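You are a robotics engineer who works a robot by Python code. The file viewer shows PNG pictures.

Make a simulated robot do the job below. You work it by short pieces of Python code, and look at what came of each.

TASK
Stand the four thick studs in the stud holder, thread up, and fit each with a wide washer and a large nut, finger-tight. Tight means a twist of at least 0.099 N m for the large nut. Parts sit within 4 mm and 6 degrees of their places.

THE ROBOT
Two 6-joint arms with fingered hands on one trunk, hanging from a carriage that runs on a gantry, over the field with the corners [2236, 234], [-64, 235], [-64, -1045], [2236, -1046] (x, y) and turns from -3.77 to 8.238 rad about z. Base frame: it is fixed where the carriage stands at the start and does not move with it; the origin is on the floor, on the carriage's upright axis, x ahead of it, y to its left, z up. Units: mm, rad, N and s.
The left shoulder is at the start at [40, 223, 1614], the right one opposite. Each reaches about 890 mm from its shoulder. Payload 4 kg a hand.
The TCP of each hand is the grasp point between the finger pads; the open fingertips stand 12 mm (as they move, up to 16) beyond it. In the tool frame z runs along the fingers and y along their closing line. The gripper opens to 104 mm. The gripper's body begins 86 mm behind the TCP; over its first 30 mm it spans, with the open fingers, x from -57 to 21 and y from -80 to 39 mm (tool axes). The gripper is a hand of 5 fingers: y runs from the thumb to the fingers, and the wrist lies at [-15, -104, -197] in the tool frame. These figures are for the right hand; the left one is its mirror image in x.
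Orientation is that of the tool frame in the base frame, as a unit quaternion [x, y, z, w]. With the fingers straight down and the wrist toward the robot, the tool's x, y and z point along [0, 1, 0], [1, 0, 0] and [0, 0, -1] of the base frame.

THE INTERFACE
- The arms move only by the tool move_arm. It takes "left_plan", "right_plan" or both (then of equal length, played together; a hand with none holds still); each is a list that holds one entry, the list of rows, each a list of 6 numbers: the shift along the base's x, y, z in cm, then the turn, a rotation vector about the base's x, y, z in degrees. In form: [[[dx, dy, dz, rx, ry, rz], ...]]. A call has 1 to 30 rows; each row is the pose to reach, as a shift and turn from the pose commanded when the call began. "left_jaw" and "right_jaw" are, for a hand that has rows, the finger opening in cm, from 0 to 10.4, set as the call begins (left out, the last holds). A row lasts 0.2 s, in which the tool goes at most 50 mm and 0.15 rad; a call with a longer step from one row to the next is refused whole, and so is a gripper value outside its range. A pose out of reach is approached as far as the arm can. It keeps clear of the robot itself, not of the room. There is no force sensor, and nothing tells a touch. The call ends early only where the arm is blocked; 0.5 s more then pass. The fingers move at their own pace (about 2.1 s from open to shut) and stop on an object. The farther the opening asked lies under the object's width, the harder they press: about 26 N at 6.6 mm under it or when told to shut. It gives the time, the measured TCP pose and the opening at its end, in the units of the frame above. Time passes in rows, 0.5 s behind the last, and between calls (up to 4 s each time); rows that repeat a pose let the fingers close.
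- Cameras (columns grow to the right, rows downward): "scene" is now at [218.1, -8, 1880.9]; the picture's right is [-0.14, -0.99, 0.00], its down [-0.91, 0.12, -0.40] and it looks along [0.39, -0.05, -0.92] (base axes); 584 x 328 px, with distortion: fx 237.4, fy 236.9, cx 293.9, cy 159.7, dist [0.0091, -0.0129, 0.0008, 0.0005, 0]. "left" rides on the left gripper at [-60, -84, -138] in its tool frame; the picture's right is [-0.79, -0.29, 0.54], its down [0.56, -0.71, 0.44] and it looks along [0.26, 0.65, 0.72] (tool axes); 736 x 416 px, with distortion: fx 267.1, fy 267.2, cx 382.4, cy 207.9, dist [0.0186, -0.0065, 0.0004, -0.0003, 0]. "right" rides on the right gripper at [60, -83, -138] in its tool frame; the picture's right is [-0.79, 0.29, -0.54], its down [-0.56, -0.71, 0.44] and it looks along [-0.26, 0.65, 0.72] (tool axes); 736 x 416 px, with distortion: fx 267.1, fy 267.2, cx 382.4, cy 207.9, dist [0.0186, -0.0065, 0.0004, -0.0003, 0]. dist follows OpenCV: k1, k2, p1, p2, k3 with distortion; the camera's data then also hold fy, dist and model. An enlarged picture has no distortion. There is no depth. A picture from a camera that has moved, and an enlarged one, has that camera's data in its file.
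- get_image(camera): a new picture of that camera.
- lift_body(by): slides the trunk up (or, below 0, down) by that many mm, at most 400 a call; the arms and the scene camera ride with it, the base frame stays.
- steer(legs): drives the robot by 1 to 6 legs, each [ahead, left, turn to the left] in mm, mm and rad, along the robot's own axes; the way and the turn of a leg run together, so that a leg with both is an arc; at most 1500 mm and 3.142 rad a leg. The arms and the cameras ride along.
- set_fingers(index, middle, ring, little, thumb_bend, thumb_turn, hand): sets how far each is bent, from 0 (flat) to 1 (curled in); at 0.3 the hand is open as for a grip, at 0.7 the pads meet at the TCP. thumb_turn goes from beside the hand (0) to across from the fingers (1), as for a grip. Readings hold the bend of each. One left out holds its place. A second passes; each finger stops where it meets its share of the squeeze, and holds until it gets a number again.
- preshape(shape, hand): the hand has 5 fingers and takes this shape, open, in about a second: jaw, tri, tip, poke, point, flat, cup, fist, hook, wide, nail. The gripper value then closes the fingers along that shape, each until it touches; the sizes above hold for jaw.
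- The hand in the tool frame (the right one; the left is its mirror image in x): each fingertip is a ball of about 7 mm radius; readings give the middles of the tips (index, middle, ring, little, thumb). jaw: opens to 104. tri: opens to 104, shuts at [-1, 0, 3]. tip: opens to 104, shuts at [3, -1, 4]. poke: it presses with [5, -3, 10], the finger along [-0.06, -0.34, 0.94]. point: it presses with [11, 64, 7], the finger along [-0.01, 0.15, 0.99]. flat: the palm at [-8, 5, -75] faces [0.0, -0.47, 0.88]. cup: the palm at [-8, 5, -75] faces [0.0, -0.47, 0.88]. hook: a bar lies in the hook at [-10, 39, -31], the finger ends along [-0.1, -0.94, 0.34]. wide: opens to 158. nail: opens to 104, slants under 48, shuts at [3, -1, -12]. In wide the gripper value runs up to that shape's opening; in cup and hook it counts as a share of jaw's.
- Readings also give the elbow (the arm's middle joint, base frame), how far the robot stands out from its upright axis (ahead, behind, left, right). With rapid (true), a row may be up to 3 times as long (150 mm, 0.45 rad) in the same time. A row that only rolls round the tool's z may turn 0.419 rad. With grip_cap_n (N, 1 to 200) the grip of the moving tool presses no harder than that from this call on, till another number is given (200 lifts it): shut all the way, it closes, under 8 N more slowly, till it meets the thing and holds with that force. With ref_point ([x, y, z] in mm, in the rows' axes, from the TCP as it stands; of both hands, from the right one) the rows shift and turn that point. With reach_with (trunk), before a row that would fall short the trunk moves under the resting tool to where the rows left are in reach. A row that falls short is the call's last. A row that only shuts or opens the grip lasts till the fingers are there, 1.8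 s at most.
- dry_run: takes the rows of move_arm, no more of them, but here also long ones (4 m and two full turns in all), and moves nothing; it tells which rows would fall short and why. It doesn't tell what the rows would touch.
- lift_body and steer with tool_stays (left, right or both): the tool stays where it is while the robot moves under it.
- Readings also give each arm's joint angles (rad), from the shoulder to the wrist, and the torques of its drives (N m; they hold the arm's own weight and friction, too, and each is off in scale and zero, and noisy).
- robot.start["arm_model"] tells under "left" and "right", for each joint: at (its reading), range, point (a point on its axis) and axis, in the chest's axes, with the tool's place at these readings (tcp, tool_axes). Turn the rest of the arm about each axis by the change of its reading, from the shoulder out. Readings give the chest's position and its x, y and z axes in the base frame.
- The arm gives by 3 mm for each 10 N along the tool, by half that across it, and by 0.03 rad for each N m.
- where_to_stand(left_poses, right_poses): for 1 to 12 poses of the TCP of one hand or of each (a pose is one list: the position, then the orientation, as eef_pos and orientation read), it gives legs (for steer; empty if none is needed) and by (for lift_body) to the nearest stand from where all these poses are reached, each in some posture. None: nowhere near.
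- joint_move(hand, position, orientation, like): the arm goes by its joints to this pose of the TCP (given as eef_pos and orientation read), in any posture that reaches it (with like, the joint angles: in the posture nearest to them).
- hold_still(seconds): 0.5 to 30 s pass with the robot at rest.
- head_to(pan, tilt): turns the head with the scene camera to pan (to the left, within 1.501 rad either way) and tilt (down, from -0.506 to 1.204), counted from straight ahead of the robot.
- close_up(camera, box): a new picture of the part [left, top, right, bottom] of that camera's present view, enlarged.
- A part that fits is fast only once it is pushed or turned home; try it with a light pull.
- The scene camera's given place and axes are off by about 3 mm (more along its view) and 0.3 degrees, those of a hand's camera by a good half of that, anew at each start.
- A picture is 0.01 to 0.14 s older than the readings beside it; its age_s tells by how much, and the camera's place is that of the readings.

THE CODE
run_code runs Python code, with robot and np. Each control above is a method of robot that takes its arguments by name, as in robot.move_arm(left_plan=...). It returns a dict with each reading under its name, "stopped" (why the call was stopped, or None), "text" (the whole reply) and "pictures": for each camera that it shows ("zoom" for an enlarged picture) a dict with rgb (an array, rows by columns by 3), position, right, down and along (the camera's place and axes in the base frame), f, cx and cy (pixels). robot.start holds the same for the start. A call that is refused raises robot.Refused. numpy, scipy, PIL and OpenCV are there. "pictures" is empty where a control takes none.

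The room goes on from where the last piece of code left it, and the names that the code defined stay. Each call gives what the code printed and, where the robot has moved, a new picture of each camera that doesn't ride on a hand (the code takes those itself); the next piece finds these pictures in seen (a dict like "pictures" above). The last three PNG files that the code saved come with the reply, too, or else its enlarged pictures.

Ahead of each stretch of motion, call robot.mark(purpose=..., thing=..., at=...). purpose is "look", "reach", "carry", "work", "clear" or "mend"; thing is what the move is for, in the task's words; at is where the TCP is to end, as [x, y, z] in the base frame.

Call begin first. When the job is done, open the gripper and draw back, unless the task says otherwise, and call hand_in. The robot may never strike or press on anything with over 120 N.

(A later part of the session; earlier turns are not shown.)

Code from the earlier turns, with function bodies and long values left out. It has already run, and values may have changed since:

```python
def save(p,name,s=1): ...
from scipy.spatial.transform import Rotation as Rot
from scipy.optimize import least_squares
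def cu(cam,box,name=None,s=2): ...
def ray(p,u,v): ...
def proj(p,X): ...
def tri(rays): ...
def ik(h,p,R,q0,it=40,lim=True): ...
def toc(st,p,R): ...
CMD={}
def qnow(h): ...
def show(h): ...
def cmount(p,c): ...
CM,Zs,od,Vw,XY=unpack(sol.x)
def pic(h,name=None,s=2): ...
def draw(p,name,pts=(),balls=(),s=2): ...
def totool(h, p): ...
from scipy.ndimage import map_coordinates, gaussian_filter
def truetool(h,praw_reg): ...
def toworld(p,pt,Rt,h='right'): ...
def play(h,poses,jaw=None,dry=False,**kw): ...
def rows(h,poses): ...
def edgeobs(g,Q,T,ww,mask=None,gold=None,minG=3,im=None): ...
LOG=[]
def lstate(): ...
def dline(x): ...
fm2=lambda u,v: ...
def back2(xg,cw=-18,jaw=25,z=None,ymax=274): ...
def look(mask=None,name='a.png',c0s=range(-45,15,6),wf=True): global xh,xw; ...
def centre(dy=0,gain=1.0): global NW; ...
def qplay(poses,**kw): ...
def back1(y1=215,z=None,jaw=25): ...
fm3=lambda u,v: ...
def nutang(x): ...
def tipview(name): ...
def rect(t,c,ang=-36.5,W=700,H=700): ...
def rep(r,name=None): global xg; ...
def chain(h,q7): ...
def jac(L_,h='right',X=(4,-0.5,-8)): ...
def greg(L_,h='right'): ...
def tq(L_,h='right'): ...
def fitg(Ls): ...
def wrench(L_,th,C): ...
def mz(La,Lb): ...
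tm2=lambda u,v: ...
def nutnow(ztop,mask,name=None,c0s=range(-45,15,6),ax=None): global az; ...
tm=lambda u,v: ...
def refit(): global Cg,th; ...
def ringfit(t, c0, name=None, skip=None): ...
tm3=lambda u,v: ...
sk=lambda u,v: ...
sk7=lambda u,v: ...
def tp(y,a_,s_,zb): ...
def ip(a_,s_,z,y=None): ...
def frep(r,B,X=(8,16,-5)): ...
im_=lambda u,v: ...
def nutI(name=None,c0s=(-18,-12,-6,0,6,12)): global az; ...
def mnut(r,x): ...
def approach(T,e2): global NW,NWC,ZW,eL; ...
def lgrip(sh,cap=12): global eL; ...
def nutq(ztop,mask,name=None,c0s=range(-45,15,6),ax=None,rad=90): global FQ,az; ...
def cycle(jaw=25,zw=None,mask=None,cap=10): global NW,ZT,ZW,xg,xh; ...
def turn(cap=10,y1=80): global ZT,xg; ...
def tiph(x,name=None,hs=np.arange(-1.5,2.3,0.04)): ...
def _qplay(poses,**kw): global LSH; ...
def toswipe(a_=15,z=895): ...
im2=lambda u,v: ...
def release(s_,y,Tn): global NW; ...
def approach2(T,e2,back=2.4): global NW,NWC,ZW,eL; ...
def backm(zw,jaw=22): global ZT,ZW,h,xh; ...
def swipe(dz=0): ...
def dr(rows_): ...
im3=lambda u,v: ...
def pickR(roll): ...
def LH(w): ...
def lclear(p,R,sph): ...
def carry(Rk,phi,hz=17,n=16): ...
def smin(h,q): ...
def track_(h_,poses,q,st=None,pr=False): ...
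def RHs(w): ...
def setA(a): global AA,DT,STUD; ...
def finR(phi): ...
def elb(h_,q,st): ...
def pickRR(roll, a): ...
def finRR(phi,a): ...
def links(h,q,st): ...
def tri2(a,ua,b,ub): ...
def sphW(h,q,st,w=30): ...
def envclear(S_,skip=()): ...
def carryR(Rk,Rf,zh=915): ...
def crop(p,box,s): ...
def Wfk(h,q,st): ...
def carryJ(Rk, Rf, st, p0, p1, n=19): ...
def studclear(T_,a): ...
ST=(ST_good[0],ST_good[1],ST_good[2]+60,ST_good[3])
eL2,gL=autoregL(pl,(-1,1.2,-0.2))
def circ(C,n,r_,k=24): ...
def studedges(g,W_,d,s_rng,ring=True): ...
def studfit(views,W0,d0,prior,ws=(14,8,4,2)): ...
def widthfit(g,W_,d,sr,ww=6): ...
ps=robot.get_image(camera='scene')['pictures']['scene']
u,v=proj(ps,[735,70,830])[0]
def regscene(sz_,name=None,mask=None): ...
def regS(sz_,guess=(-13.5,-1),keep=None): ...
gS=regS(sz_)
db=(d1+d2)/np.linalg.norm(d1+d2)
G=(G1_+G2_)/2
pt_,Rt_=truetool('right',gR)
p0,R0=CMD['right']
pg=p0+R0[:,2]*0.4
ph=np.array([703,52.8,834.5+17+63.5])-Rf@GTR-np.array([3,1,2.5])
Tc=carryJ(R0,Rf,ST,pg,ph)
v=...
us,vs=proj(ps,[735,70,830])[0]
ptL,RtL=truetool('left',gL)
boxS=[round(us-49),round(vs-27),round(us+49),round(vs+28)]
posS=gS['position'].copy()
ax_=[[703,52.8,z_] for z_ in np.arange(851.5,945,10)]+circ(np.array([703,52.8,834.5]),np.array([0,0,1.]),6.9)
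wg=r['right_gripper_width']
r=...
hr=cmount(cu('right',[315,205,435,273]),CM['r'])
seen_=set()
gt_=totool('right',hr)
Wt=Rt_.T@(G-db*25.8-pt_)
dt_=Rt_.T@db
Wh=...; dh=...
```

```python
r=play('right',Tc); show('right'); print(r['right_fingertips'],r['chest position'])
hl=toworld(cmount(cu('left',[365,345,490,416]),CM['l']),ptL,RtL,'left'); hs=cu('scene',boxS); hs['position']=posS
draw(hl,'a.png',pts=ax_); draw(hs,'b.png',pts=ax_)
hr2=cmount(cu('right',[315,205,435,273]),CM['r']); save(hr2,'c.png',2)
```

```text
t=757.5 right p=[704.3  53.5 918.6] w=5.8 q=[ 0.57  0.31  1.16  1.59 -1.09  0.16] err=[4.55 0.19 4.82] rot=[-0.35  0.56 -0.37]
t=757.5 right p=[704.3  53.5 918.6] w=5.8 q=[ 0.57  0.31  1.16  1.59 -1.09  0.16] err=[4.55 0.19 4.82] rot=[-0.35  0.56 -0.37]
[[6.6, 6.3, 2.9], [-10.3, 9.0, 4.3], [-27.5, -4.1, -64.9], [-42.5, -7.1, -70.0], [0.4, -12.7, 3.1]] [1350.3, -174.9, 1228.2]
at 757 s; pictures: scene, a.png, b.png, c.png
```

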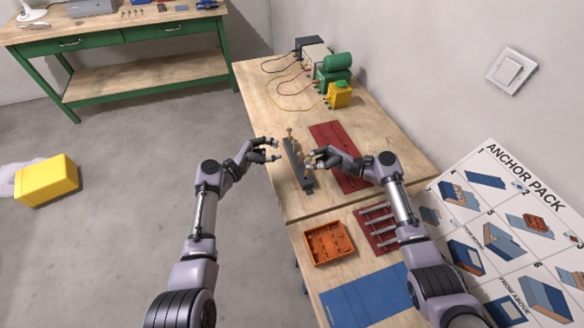

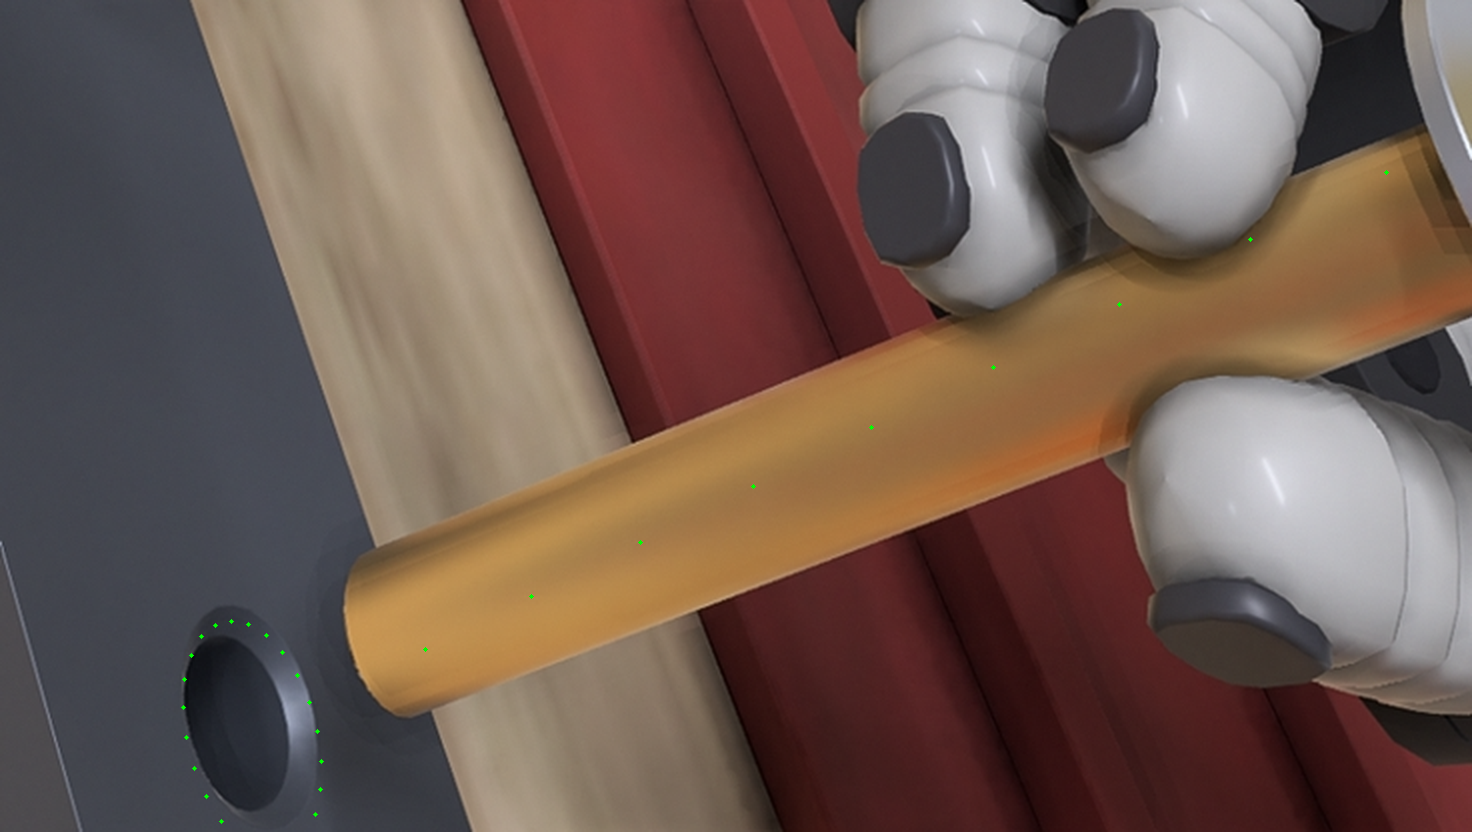

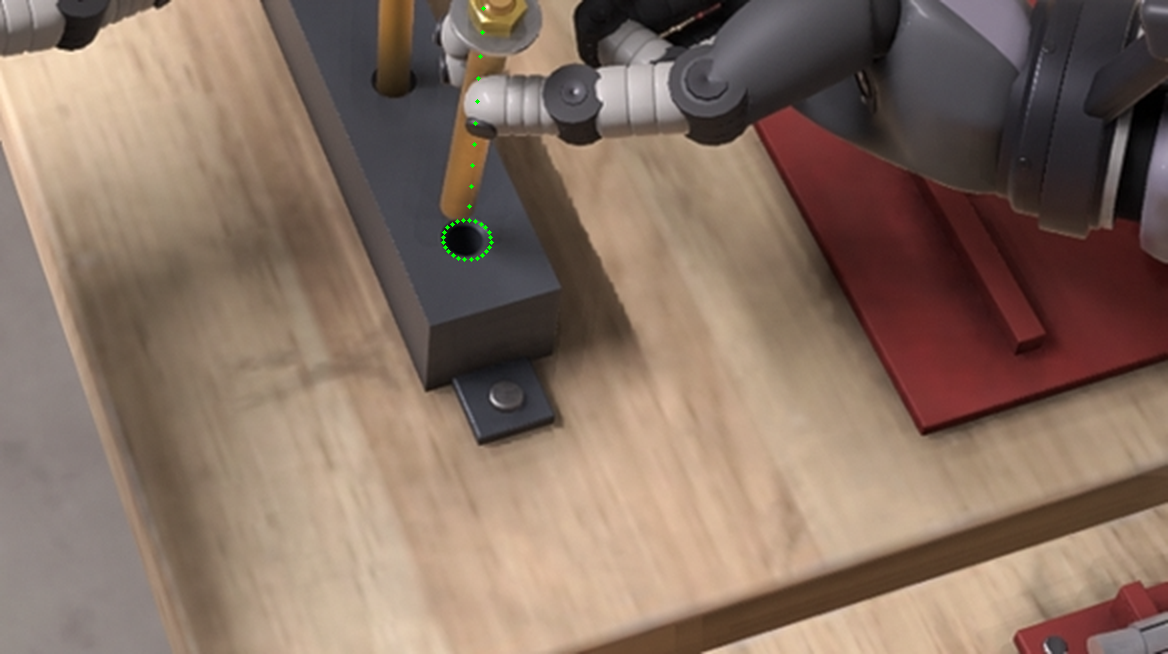

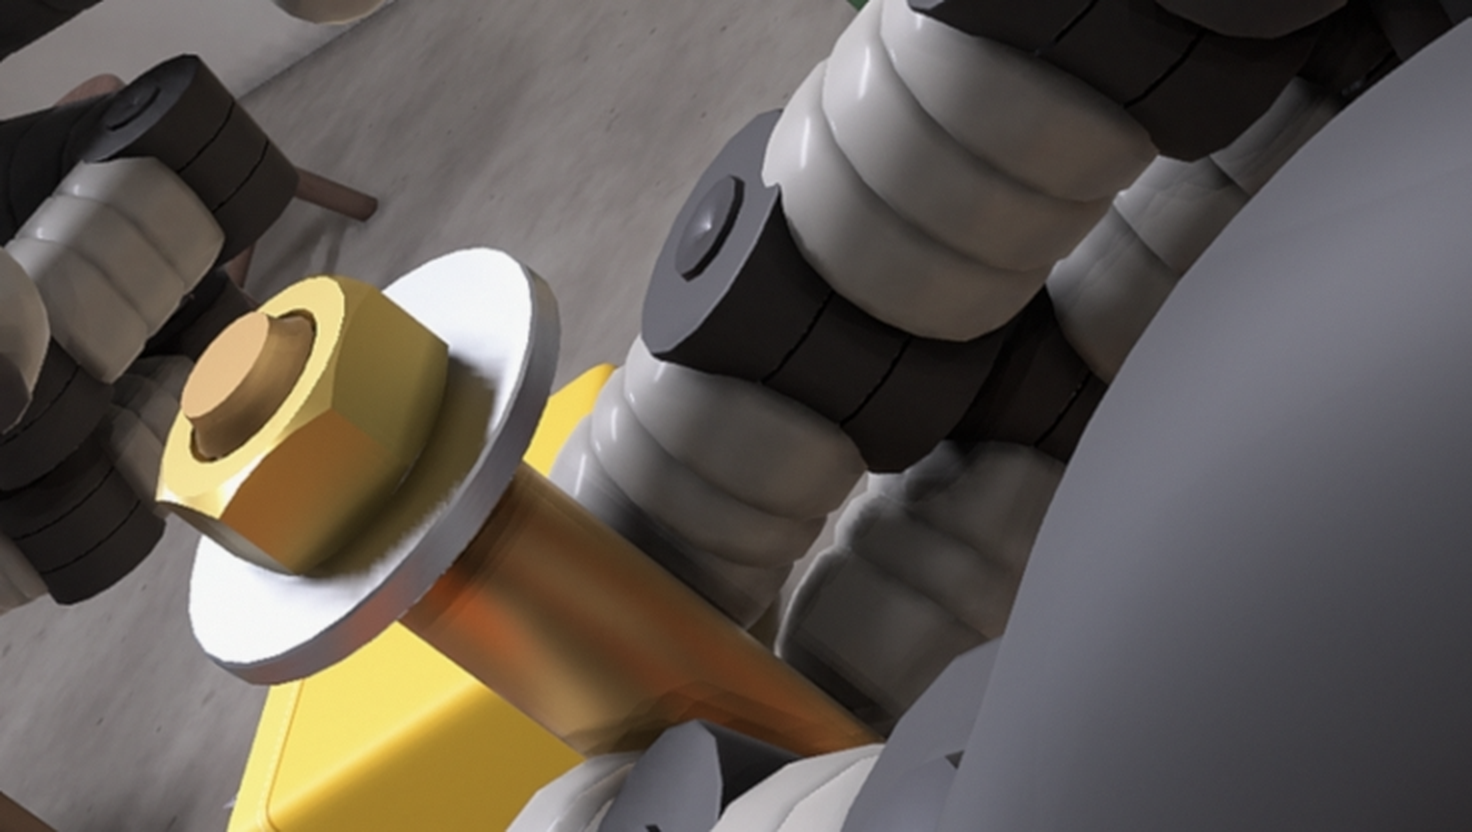

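```python
H4=np.array([703,52.8,834.5])
def regH(g,guess,ws=(6,3,2),rad=6.9):
    im=gaussian_filter(g['rgb'].astype(float),(0.8,0.8,0)); t_=np.radians(np.arange(0,360,8)); Q=H4+rad*np.c_[np.cos(t_),np.sin(t_),0*t_]; T=np.c_[-np.sin(t_),np.cos(t_),0*t_]; x=np.array(guess,float)
    def cam(x):
        k=dict(g); D_=(H4-g['position'])@g['along']; k['position']=g['position']-(np.array(g['right'])*x[0]+np.array(g['down'])*x[1])*D_/g['f']; return k
    for ww in ws:
        ok,O,N=edgeobs(cam(x),Q,T,ww,None,None,0.8,im=im); s=least_squares(lambda x:np.sum((proj(cam(x),Q[ok])-O[ok])*N[ok],1),x,loss='cauchy',f_scale=0.4); x=s.x
    print('hole shift',x.round(2),'n',ok.sum(),'res',np.median(np.abs(s.fun)).round(2)); return cam(x),x
hl2,shL=regH(hl,(-1,-8),(3,2,2))
Bt,er=tri([ray(hl2,392/2,632/2),ray(hs,457/2,206/2)]); print(Bt,er)
Wt_,er=tri([ray(hl2,1440/2,230/2),ray(hs,495/2,22/2)]); print(Wt_,er)
d0=(Bt-Wt_)/np.linalg.norm(Bt-Wt_)
def endfit(g,B_,d):
    e=g['position']-B_; e-=d*(e@d); e/=np.linalg.norm(e); n=np.cross(d,e); t_=np.radians(np.arange(-60,61,8)); Q=B_-d*0.5+4.94*(np.cos(t_)[:,None]*e+np.sin(t_)[:,None]*n); T=-np.sin(t_)[:,None]*e+np.cos(t_)[:,None]*n
    ok,O,N=edgeobs(g,Q,T,12,None,None,3,im=gaussian_filter(g['rgb'].astype(float),(0.7,0.7,0))); s=least_squares(lambda x:np.sum((proj(g,Q[ok]+d*x[0])-O[ok])*N[ok],1),[0.],loss='cauchy',f_scale=0.5); return B_+d*s.x[0]
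W3,d3=studfit([(hl2,np.r_[np.arange(3,12,1.),np.arange(42,87,1.5)],False,1),(hs,np.r_[np.arange(12,22,1.5),np.arange(45,86,1.5)],False,0.4)],Bt-d0*89.3,d0,lambda W_,d:np.r_[(W_+d*89.3-Bt)@d0/0.3],ws=(12,6,3,2))
B3=endfit(hl2,W3+d3*89.3,d3); W3=B3-d3*89.3; print('bottom',B3,'dir',d3,'tilt',np.degrees(np.arcsin(d3[:2])),'washer',W3)
draw(hl2,'a.png',pts=list(studedges(hl2,W3,d3,np.arange(2,89,3.),False)[0])+circ(B3-d3*0.5,d3,4.94)+circ(H4,np.array([0,0,1.]),6.9)+circ(W3,d3,12,60))
draw(hs,'b.png',pts=list(studedges(hs,W3,d3,np.arange(2,89,6.),False)[0])+circ(B3-d3*0.5,d3,4.94,12)+circ(W3-2*d3,d3,12))
```

```text
hole shift [-1.68 -7.92] n 24 res 0.37
[702.35  49.49 851.79] [0.03593993847900765, 0.03593993847885728]
[705.66  55.62 933.28] [2.711329546488372, 2.7113295464884373]
n [30, 66] res 0.19
bottom [702.78  48.94 851.41] dir [-0.05 -0.06 -1.  ] tilt [-2.72 -3.47] washer [707.01  54.35 940.45]
at 757 s; pictures: a.png, b.png
```

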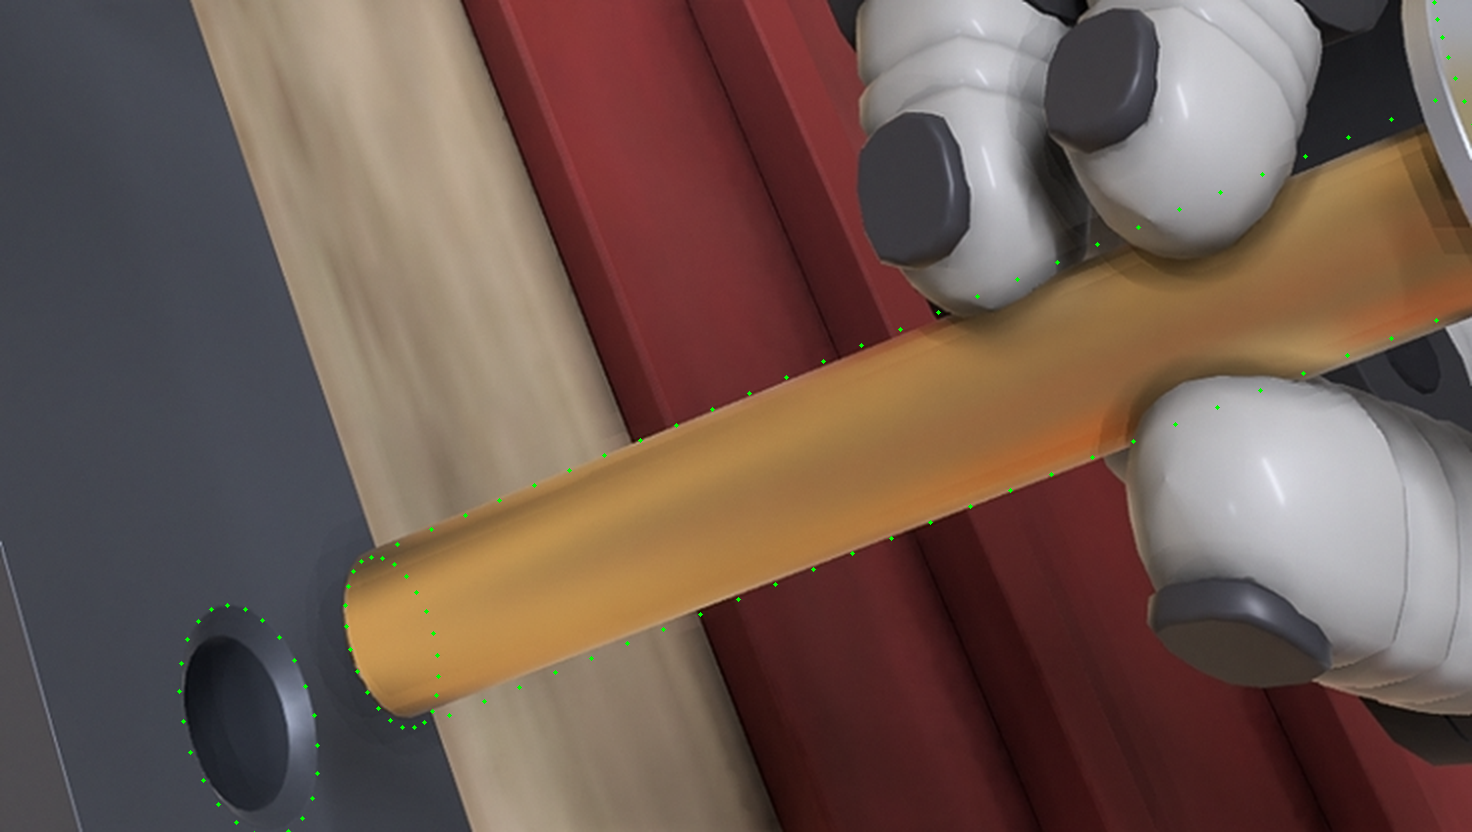

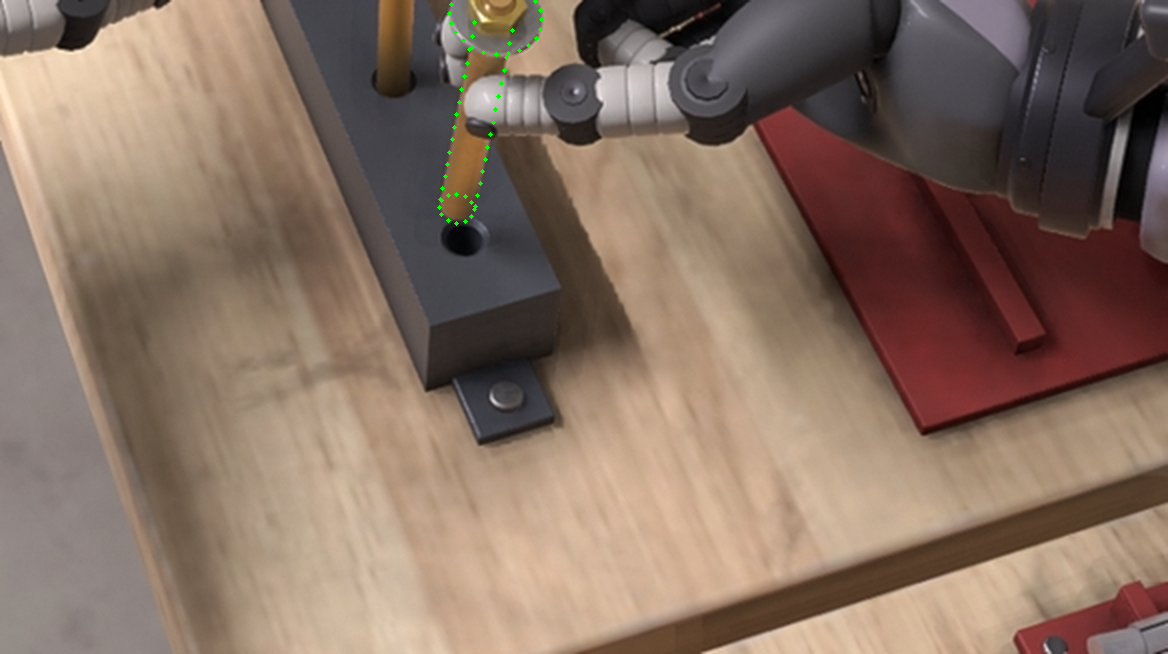

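```python
def axisfit(views,B0,d0,ws,L=89.3):
    a=np.cross(d0,[0.3,0.9,0.1]); a/=np.linalg.norm(a); b=np.cross(d0,a); x=np.r_[0,0,0,0,[4.85]*len(views)]
    un=lambda x:(B0+a*x[0]+b*x[1],(d0+x[2]*a+x[3]*b)/np.linalg.norm(d0+x[2]*a+x[3]*b))
    def geo(g,x,sr,k):
        B_,d=un(x); X=B_-d*sr[:,None]; e=g['position']-X; n=np.cross(d,e); n/=np.linalg.norm(n,axis=1)[:,None]; return np.r_[X+n*x[4+k],X-n*x[4+k]],np.tile(d,(2*len(sr),1))
    ims=[gaussian_filter(v_[0]['rgb'].astype(float),(0.7,0.7,0)) for v_ in views]
    for ww in ws:
        ob=[edgeobs(g,*geo(g,x,sr,k),max(2,ww*wf),None,None,1.5,im=im) for k,((g,sr,wf),im) in enumerate(zip(views,ims))]
        f=lambda x:np.concatenate([np.sum((proj(g,geo(g,x,sr,k)[0][ok])-O[ok])*N[ok],1) for k,((g,sr,wf),(ok,O,N)) in enumerate(zip(views,ob))])
        s=least_squares(f,x,loss='cauchy',f_scale=max(0.5,ww/4),x_scale=[1,1,.02,.02]+[1]*len(views)); x=s.x
    print('n',[int(o[0].sum()) for o in ob],'res',np.median(np.abs(s.fun)).round(2),'r',x[4:].round(2)); return (*un(x),[geo(g,x,sr,k)[0] for k,(g,sr,wf) in enumerate(views)])
B4,d4,qs=axisfit([(hl2,np.r_[np.arange(3,46,1.),np.arange(76,84,0.7)],1),(hs,np.r_[np.arange(3,44,1.5),np.arange(68,76,1.5)],0.35)],B3,d3,(10,6,3,2))
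B4=endfit(hl2,B4,d4); print('bottom',B4,'dir',d4,'tilt',np.degrees(np.arcsin(d4[:2])),'washer',B4-d4*89.3)
draw(hl2,'a.png',pts=list(qs[0])+circ(B4-d4*0.5,d4,4.8)); draw(hs,'b.png',pts=list(qs[1][::2])+circ(B4-d4*91.3,d4,11.7))
pc,Rc=CMD['right']; print('grip point in tool',Rc.T@(B4-d4*64-pc-np.array([3,0,2.5])),Rc.T@d4)
```

```text
n [101, 62] res 0.15 r [4.85 4.99]
bottom [702.3   49.23 851.29] dir [-0.06 -0.05 -1.  ] tilt [-3.5  -2.95] washer [707.76  53.82 940.3 ]
grip point in tool [-1.06 -3.48  0.87] [-0.97  0.06  0.23]
at 757 s; pictures: a.png, b.png
```

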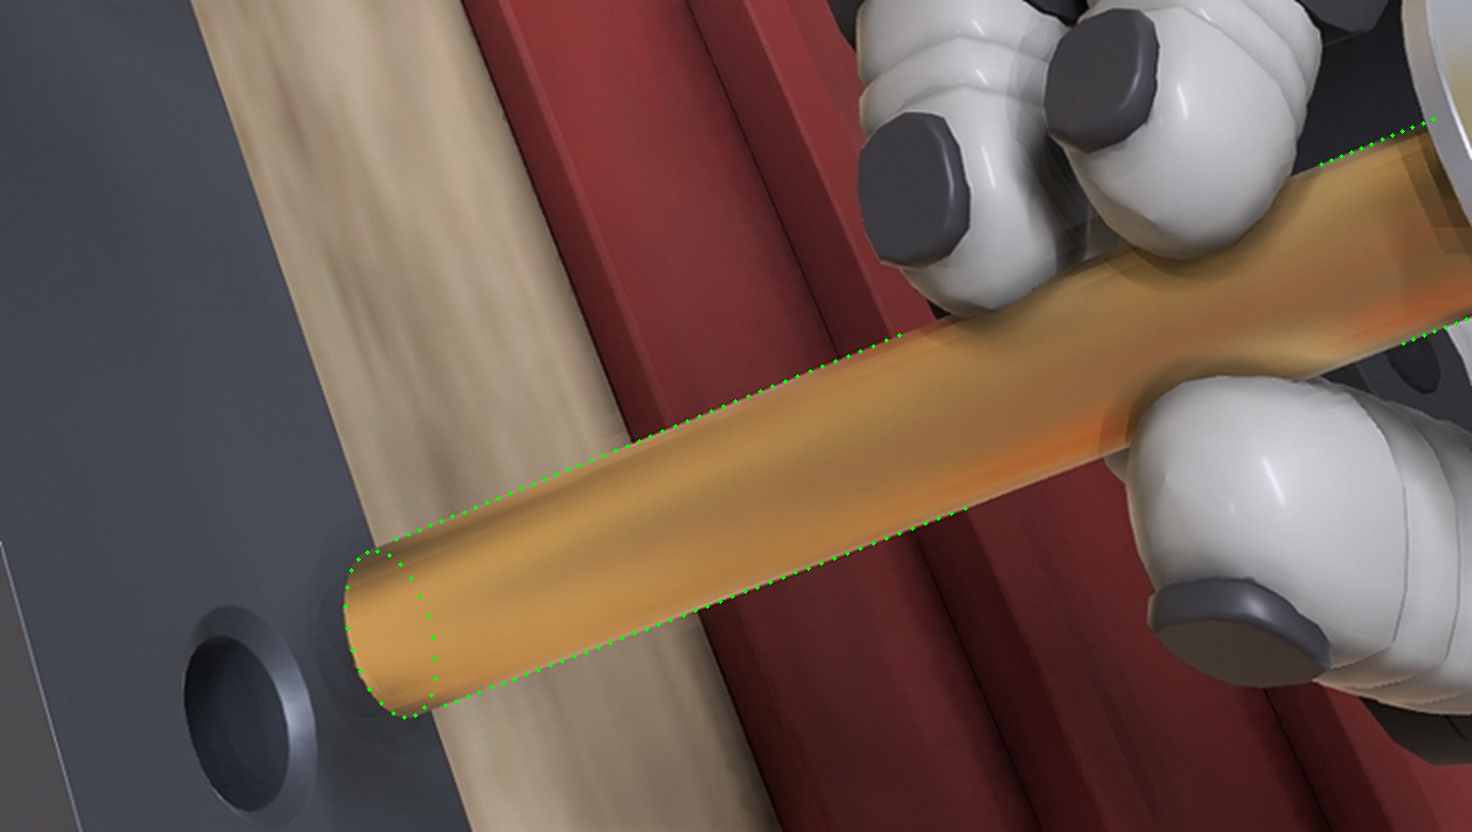

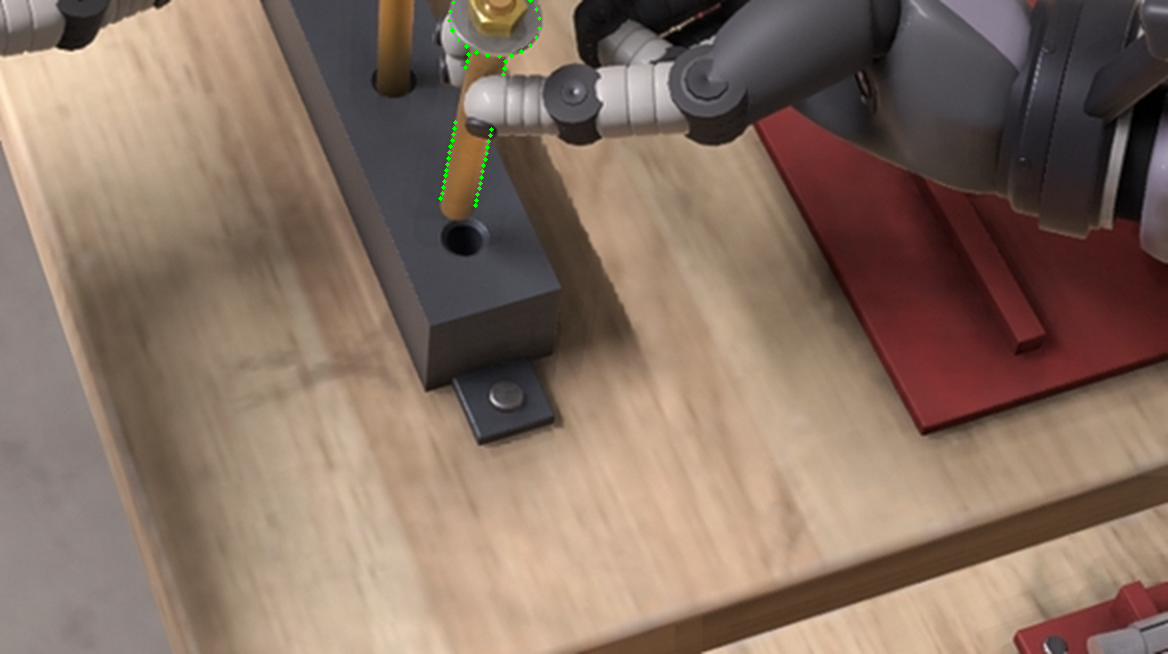

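```python
def hovermeas(hl_,hs_,B0,d0):
    gs=regS(hs_,(0,0)); B_,d_,qs=axisfit([(hl_,np.r_[np.arange(3,46,1.),np.arange(76,84,0.7)],1),(gs,np.r_[np.arange(3,44,1.5),np.arange(68,76,1.5)],0.35)],B0,d0,(16,10,6,3,2))
    B_=endfit(hl_,B_,d_); print('bottom',B_,'tilt',np.degrees(np.arcsin(d_[:2])))
    draw(hl_,'a.png',pts=list(qs[0])+circ(B_-d_*0.5,d_,4.8)); draw(gs,'b.png',pts=list(qs[1][::2])+circ(H4,np.array([0,0,1.]),6.9)); return B_,d_
def upright(B_,d_,zs,fr):
    pc,Rc=CMD['right']; ax=np.cross(d_,[0,0,-1.]); out=[]; tp=pc+np.array([3,0,2.5])
    for z_,f in zip(zs,fr):
        A_=Rot.from_rotvec(ax*f).as_matrix(); Bn=np.r_[B_[:2]+(H4[:2]-B_[:2])*f,z_]; out.append((Bn+A_@(tp-B_)-(tp-pc),A_@Rc))
    return out
B4,d4=hovermeas(hl2,hs,B4,d4)
s1_=upright(B4,d4,[848.5,843,838.5],[0.4,0.85,1]); ins=[(s1_[-1][0]-[0,0,k_],s1_[-1][1]) for k_ in(10,31)]
dr=robot.dry_run(right_plan=[rows('right',s1_+ins)])['text']; print(dr[:100])
q,_=ik('right',*toc(ST,*ins[-1]),np.array(qnow('right')),lim=False); print(q,envclear(sphW('right',q,ST,22)))
assert dr.startswith('every row')
r=play('right',s1_); print(r['right_fingertips'])
hl=toworld(cmount(cu('left',[365,345,490,416]),CM['l']),ptL,RtL,'left'); hl['position']=hl2['position'].copy(); hs=cu('scene',boxS); hs['position']=posS
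B5,d5=hovermeas(hl,hs,np.r_[H4[:2],838.5],np.array([0,0,-1.]))
if np.linalg.norm(B5[:2]-H4[:2])<2.0 and np.linalg.norm(d5[:2])<0.06 and abs(B5[2]-838.5)<2.5:
    r=play('right',upright(B5,d5,[836,832,825,817,811,808.5],[0.7,1,1,1,1,1])); print(r['right_fingertips'])
    hl=toworld(cmount(cu('left',[365,345,490,416]),CM['l']),ptL,RtL,'left'); save(hl,'c.png',2)
```

```text
scene shift [-0.54 -0.55] n 74 res 0.19
n [100, 64] res 0.15 r [4.86 4.98]
bottom [702.29  49.64 850.96] tilt [-3.5  -2.97]
every row is in reach
right fingertips at the last pose, as now bent (base frame): [[693.0, 51.0, 88
[ 0.64  0.27  0.96  1.53 -1.12  0.07] {'table': (26, 'hand'), 'holder': (17, 'hand'), 'tab': (57, 'hand'), 'rack': (21, 'hand'), 'tray': (114, 'f0'), 'T1': (121, 'hand'), 'T1w': (115, 'hand'), 'T2': (63, 'hand'), 'T2w': (57, 'hand'), 'T3': (9, 'hand'), 'T3w': (12, 'hand'), 'anch': (32, 'B'), 'bbox': (62, 'e4'), 'sign': (106, 'B')}
t=758.4 right p=[700.8  54.4 905.2] w=5.8 q=[ 0.59  0.29  1.15  1.49 -1.12  0.22] err=[4.33 1.32 3.87] rot=[-0.26  0.67 -0.31]
[[6.6, 6.3, 2.9], [-10.3, 9.0, 4.3], [-27.5, -4.1, -64.9], [-42.5, -7.1, -70.0], [0.4, -12.7, 3.1]]
scene shift [-0.47 -0.55] n 71 res 0.2
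n [97, 64] res 0.13 r [4.84 5.02]
bottom [703.21  52.73 839.5 ] tilt [-0.2  -0.07]
t=759.9 right p=[699.5  54.  873.9] w=5.8 q=[ 0.61  0.28  1.02  1.53 -1.11  0.09] err=[3.46 0.92 3.59] rot=[-0.33  0.87 -0.31]
[[6.6, 6.3, 2.9], [-10.3, 9.0, 4.3], [-27.5, -4.1, -64.9], [-42.5, -7.1, -70.0], [0.4, -12.7, 3.1]]
at 760 s; pictures: scene, a.png, b.png, c.png
```

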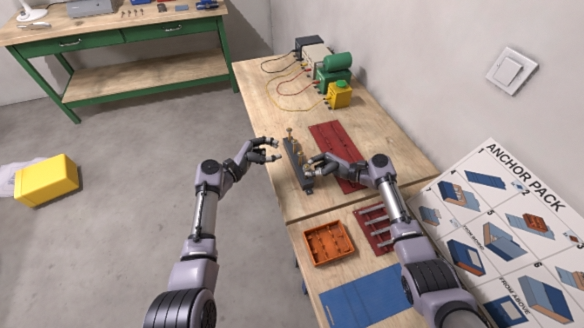

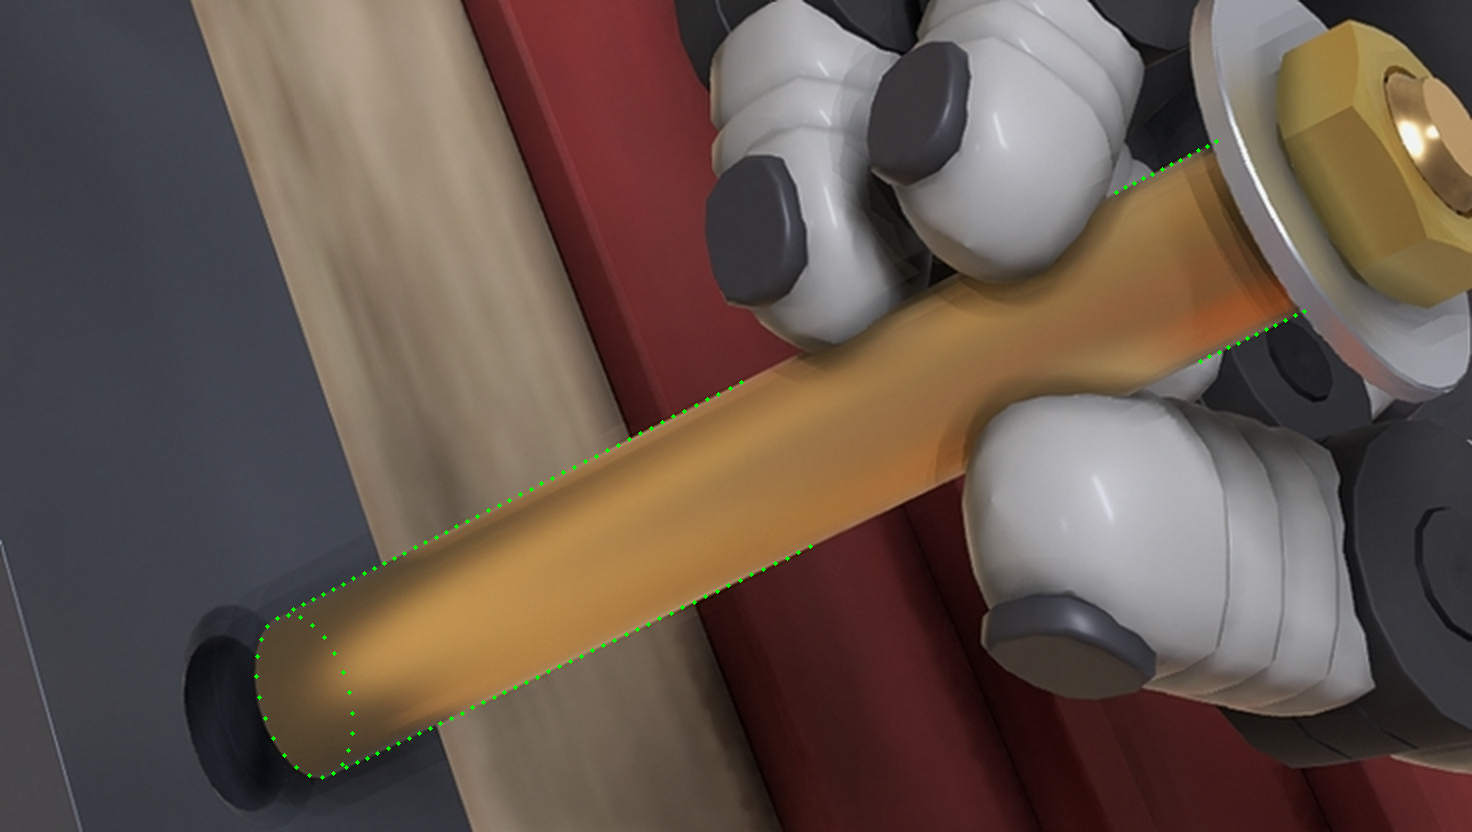

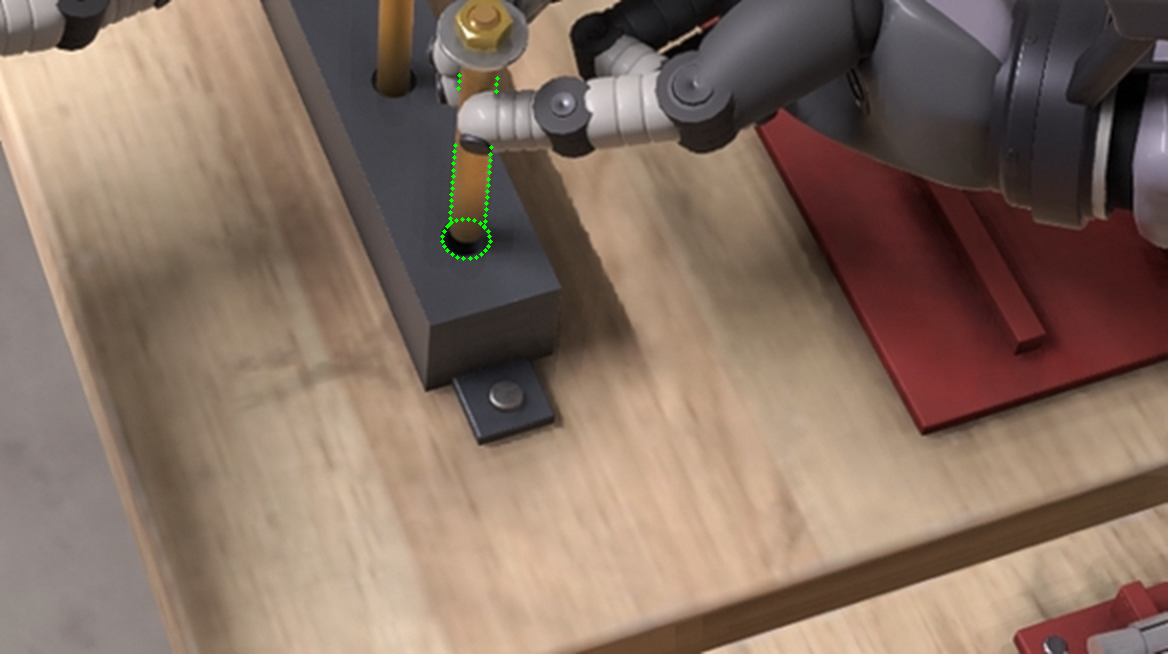

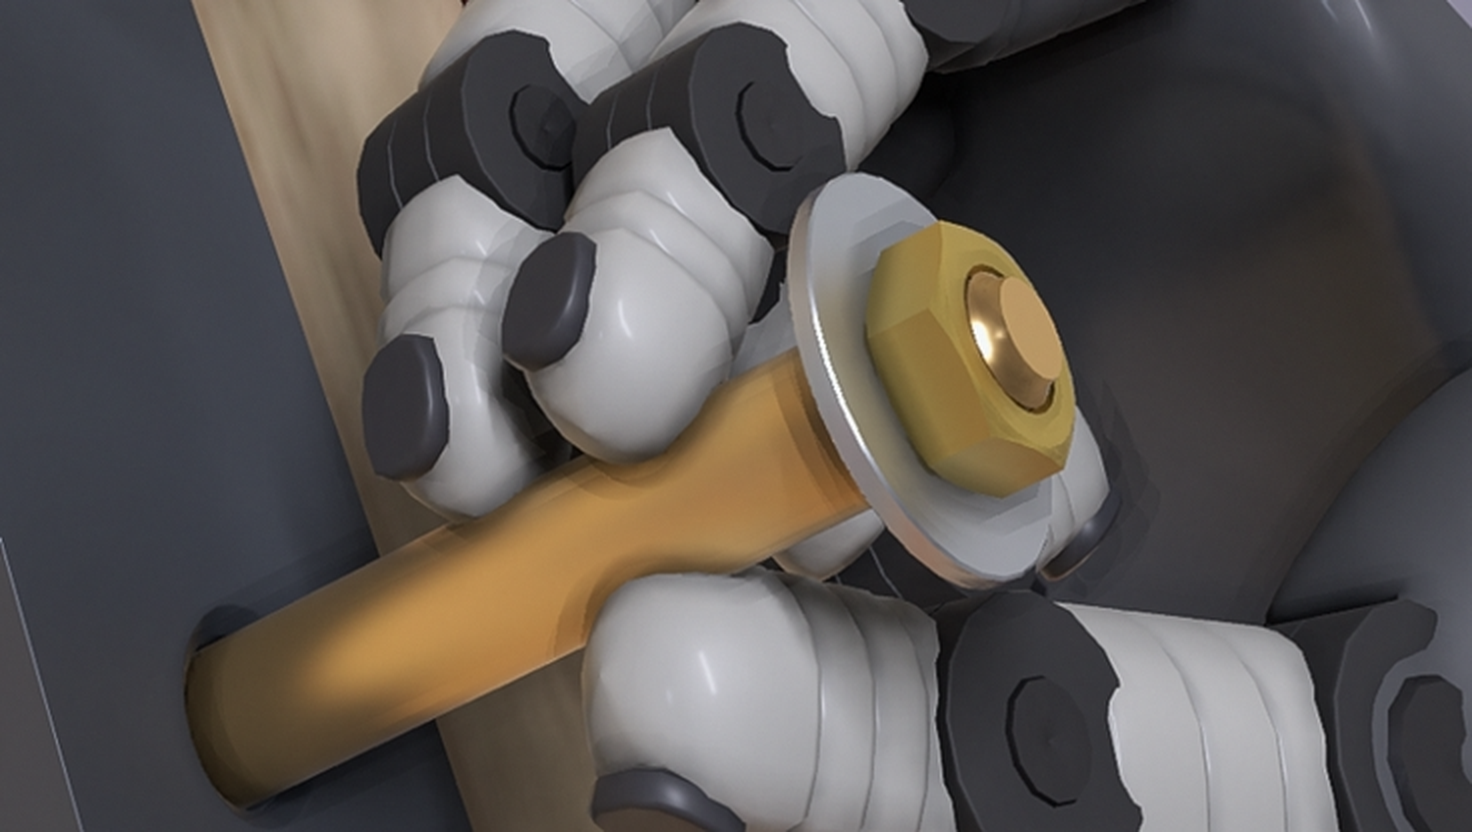

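```python
pc,Rc=CMD['right']; bk=np.array([0.03,1,0.12])
ps_=[(pc+[0,0,-2.5],Rc),(pc+[0,0,-2.5],Rc),(pc+[0.3,0,-2.5],Rc),(pc+[1,0,-2.5]+bk*4,Rc),(pc+[1,0,-2.5]+bk*16,Rc),(pc+[1,0,-2.5]+bk*30,Rc),(pc+[1,0,-2.5]+bk*36,Rc)]
q=np.array(qnow('right')); mn={}
for p_,R_ in ps_:
    q,ok=ik('right',*toc(ST,p_+[3,0,2.5],R_),q,lim=False)
    for k_,v_ in envclear(sphW('right',q,ST,22)).items(): mn[k_]=min(mn.get(k_,(999,'')),v_)
print(q,mn); dr=robot.dry_run(right_plan=[rows('right',ps_)])['text']; print(dr[:60]); assert dr.startswith('every row')
robot.mark(purpose='clear',thing='thick stud',at=ps_[-1][0].round().tolist())
r=play('right',ps_,jaw=22); print(r['right_fingertips'])
hl=toworld(cmount(cu('left',[365,345,490,416]),CM['l']),ptL,RtL,'left'); hl['position']=hl2['position'].copy()
draw(hl,'a.png',pts=circ(np.array([703,52.8,904.2]),np.array([0,0,1.]),2.6,12)+circ(np.array([703,52.8,896.2]),np.array([0,0,1.]),11.7,36))
pr=pic('right','b.png')
```

```text
[ 0.67  0.34  0.89  1.58 -1.17  0.03] {'table': (26, 'hand'), 'holder': (17, 'hand'), 'tab': (56, 'hand'), 'rack': (19, 'hand'), 'tray': (114, 'f0'), 'T1': (124, 'hand'), 'T1w': (117, 'hand'), 'T2': (66, 'hand'), 'T2w': (59, 'hand'), 'T3': (12, 'hand'), 'T3w': (14, 'hand'), 'anch': (31, 'B'), 'bbox': (57, 'el'), 'sign': (79, 'B')}
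every row is in reach
right fingertips at the last pose, as 
t=761.7 right p=[701.7  90.9 877.5] w=22.1 q=[ 0.65  0.34  0.93  1.6  -1.16  0.04] err=[3.58 1.82 5.37] rot=[-0.38  0.83 -0.49]
[[6.8, 17.5, 4.1], [-10.3, 18.0, 3.5], [-26.3, -6.6, -55.7], [-42.0, -9.5, -62.7], [-0.1, -18.9, 3.2]]
at 762 s; pictures: scene, a.png, b.png
```

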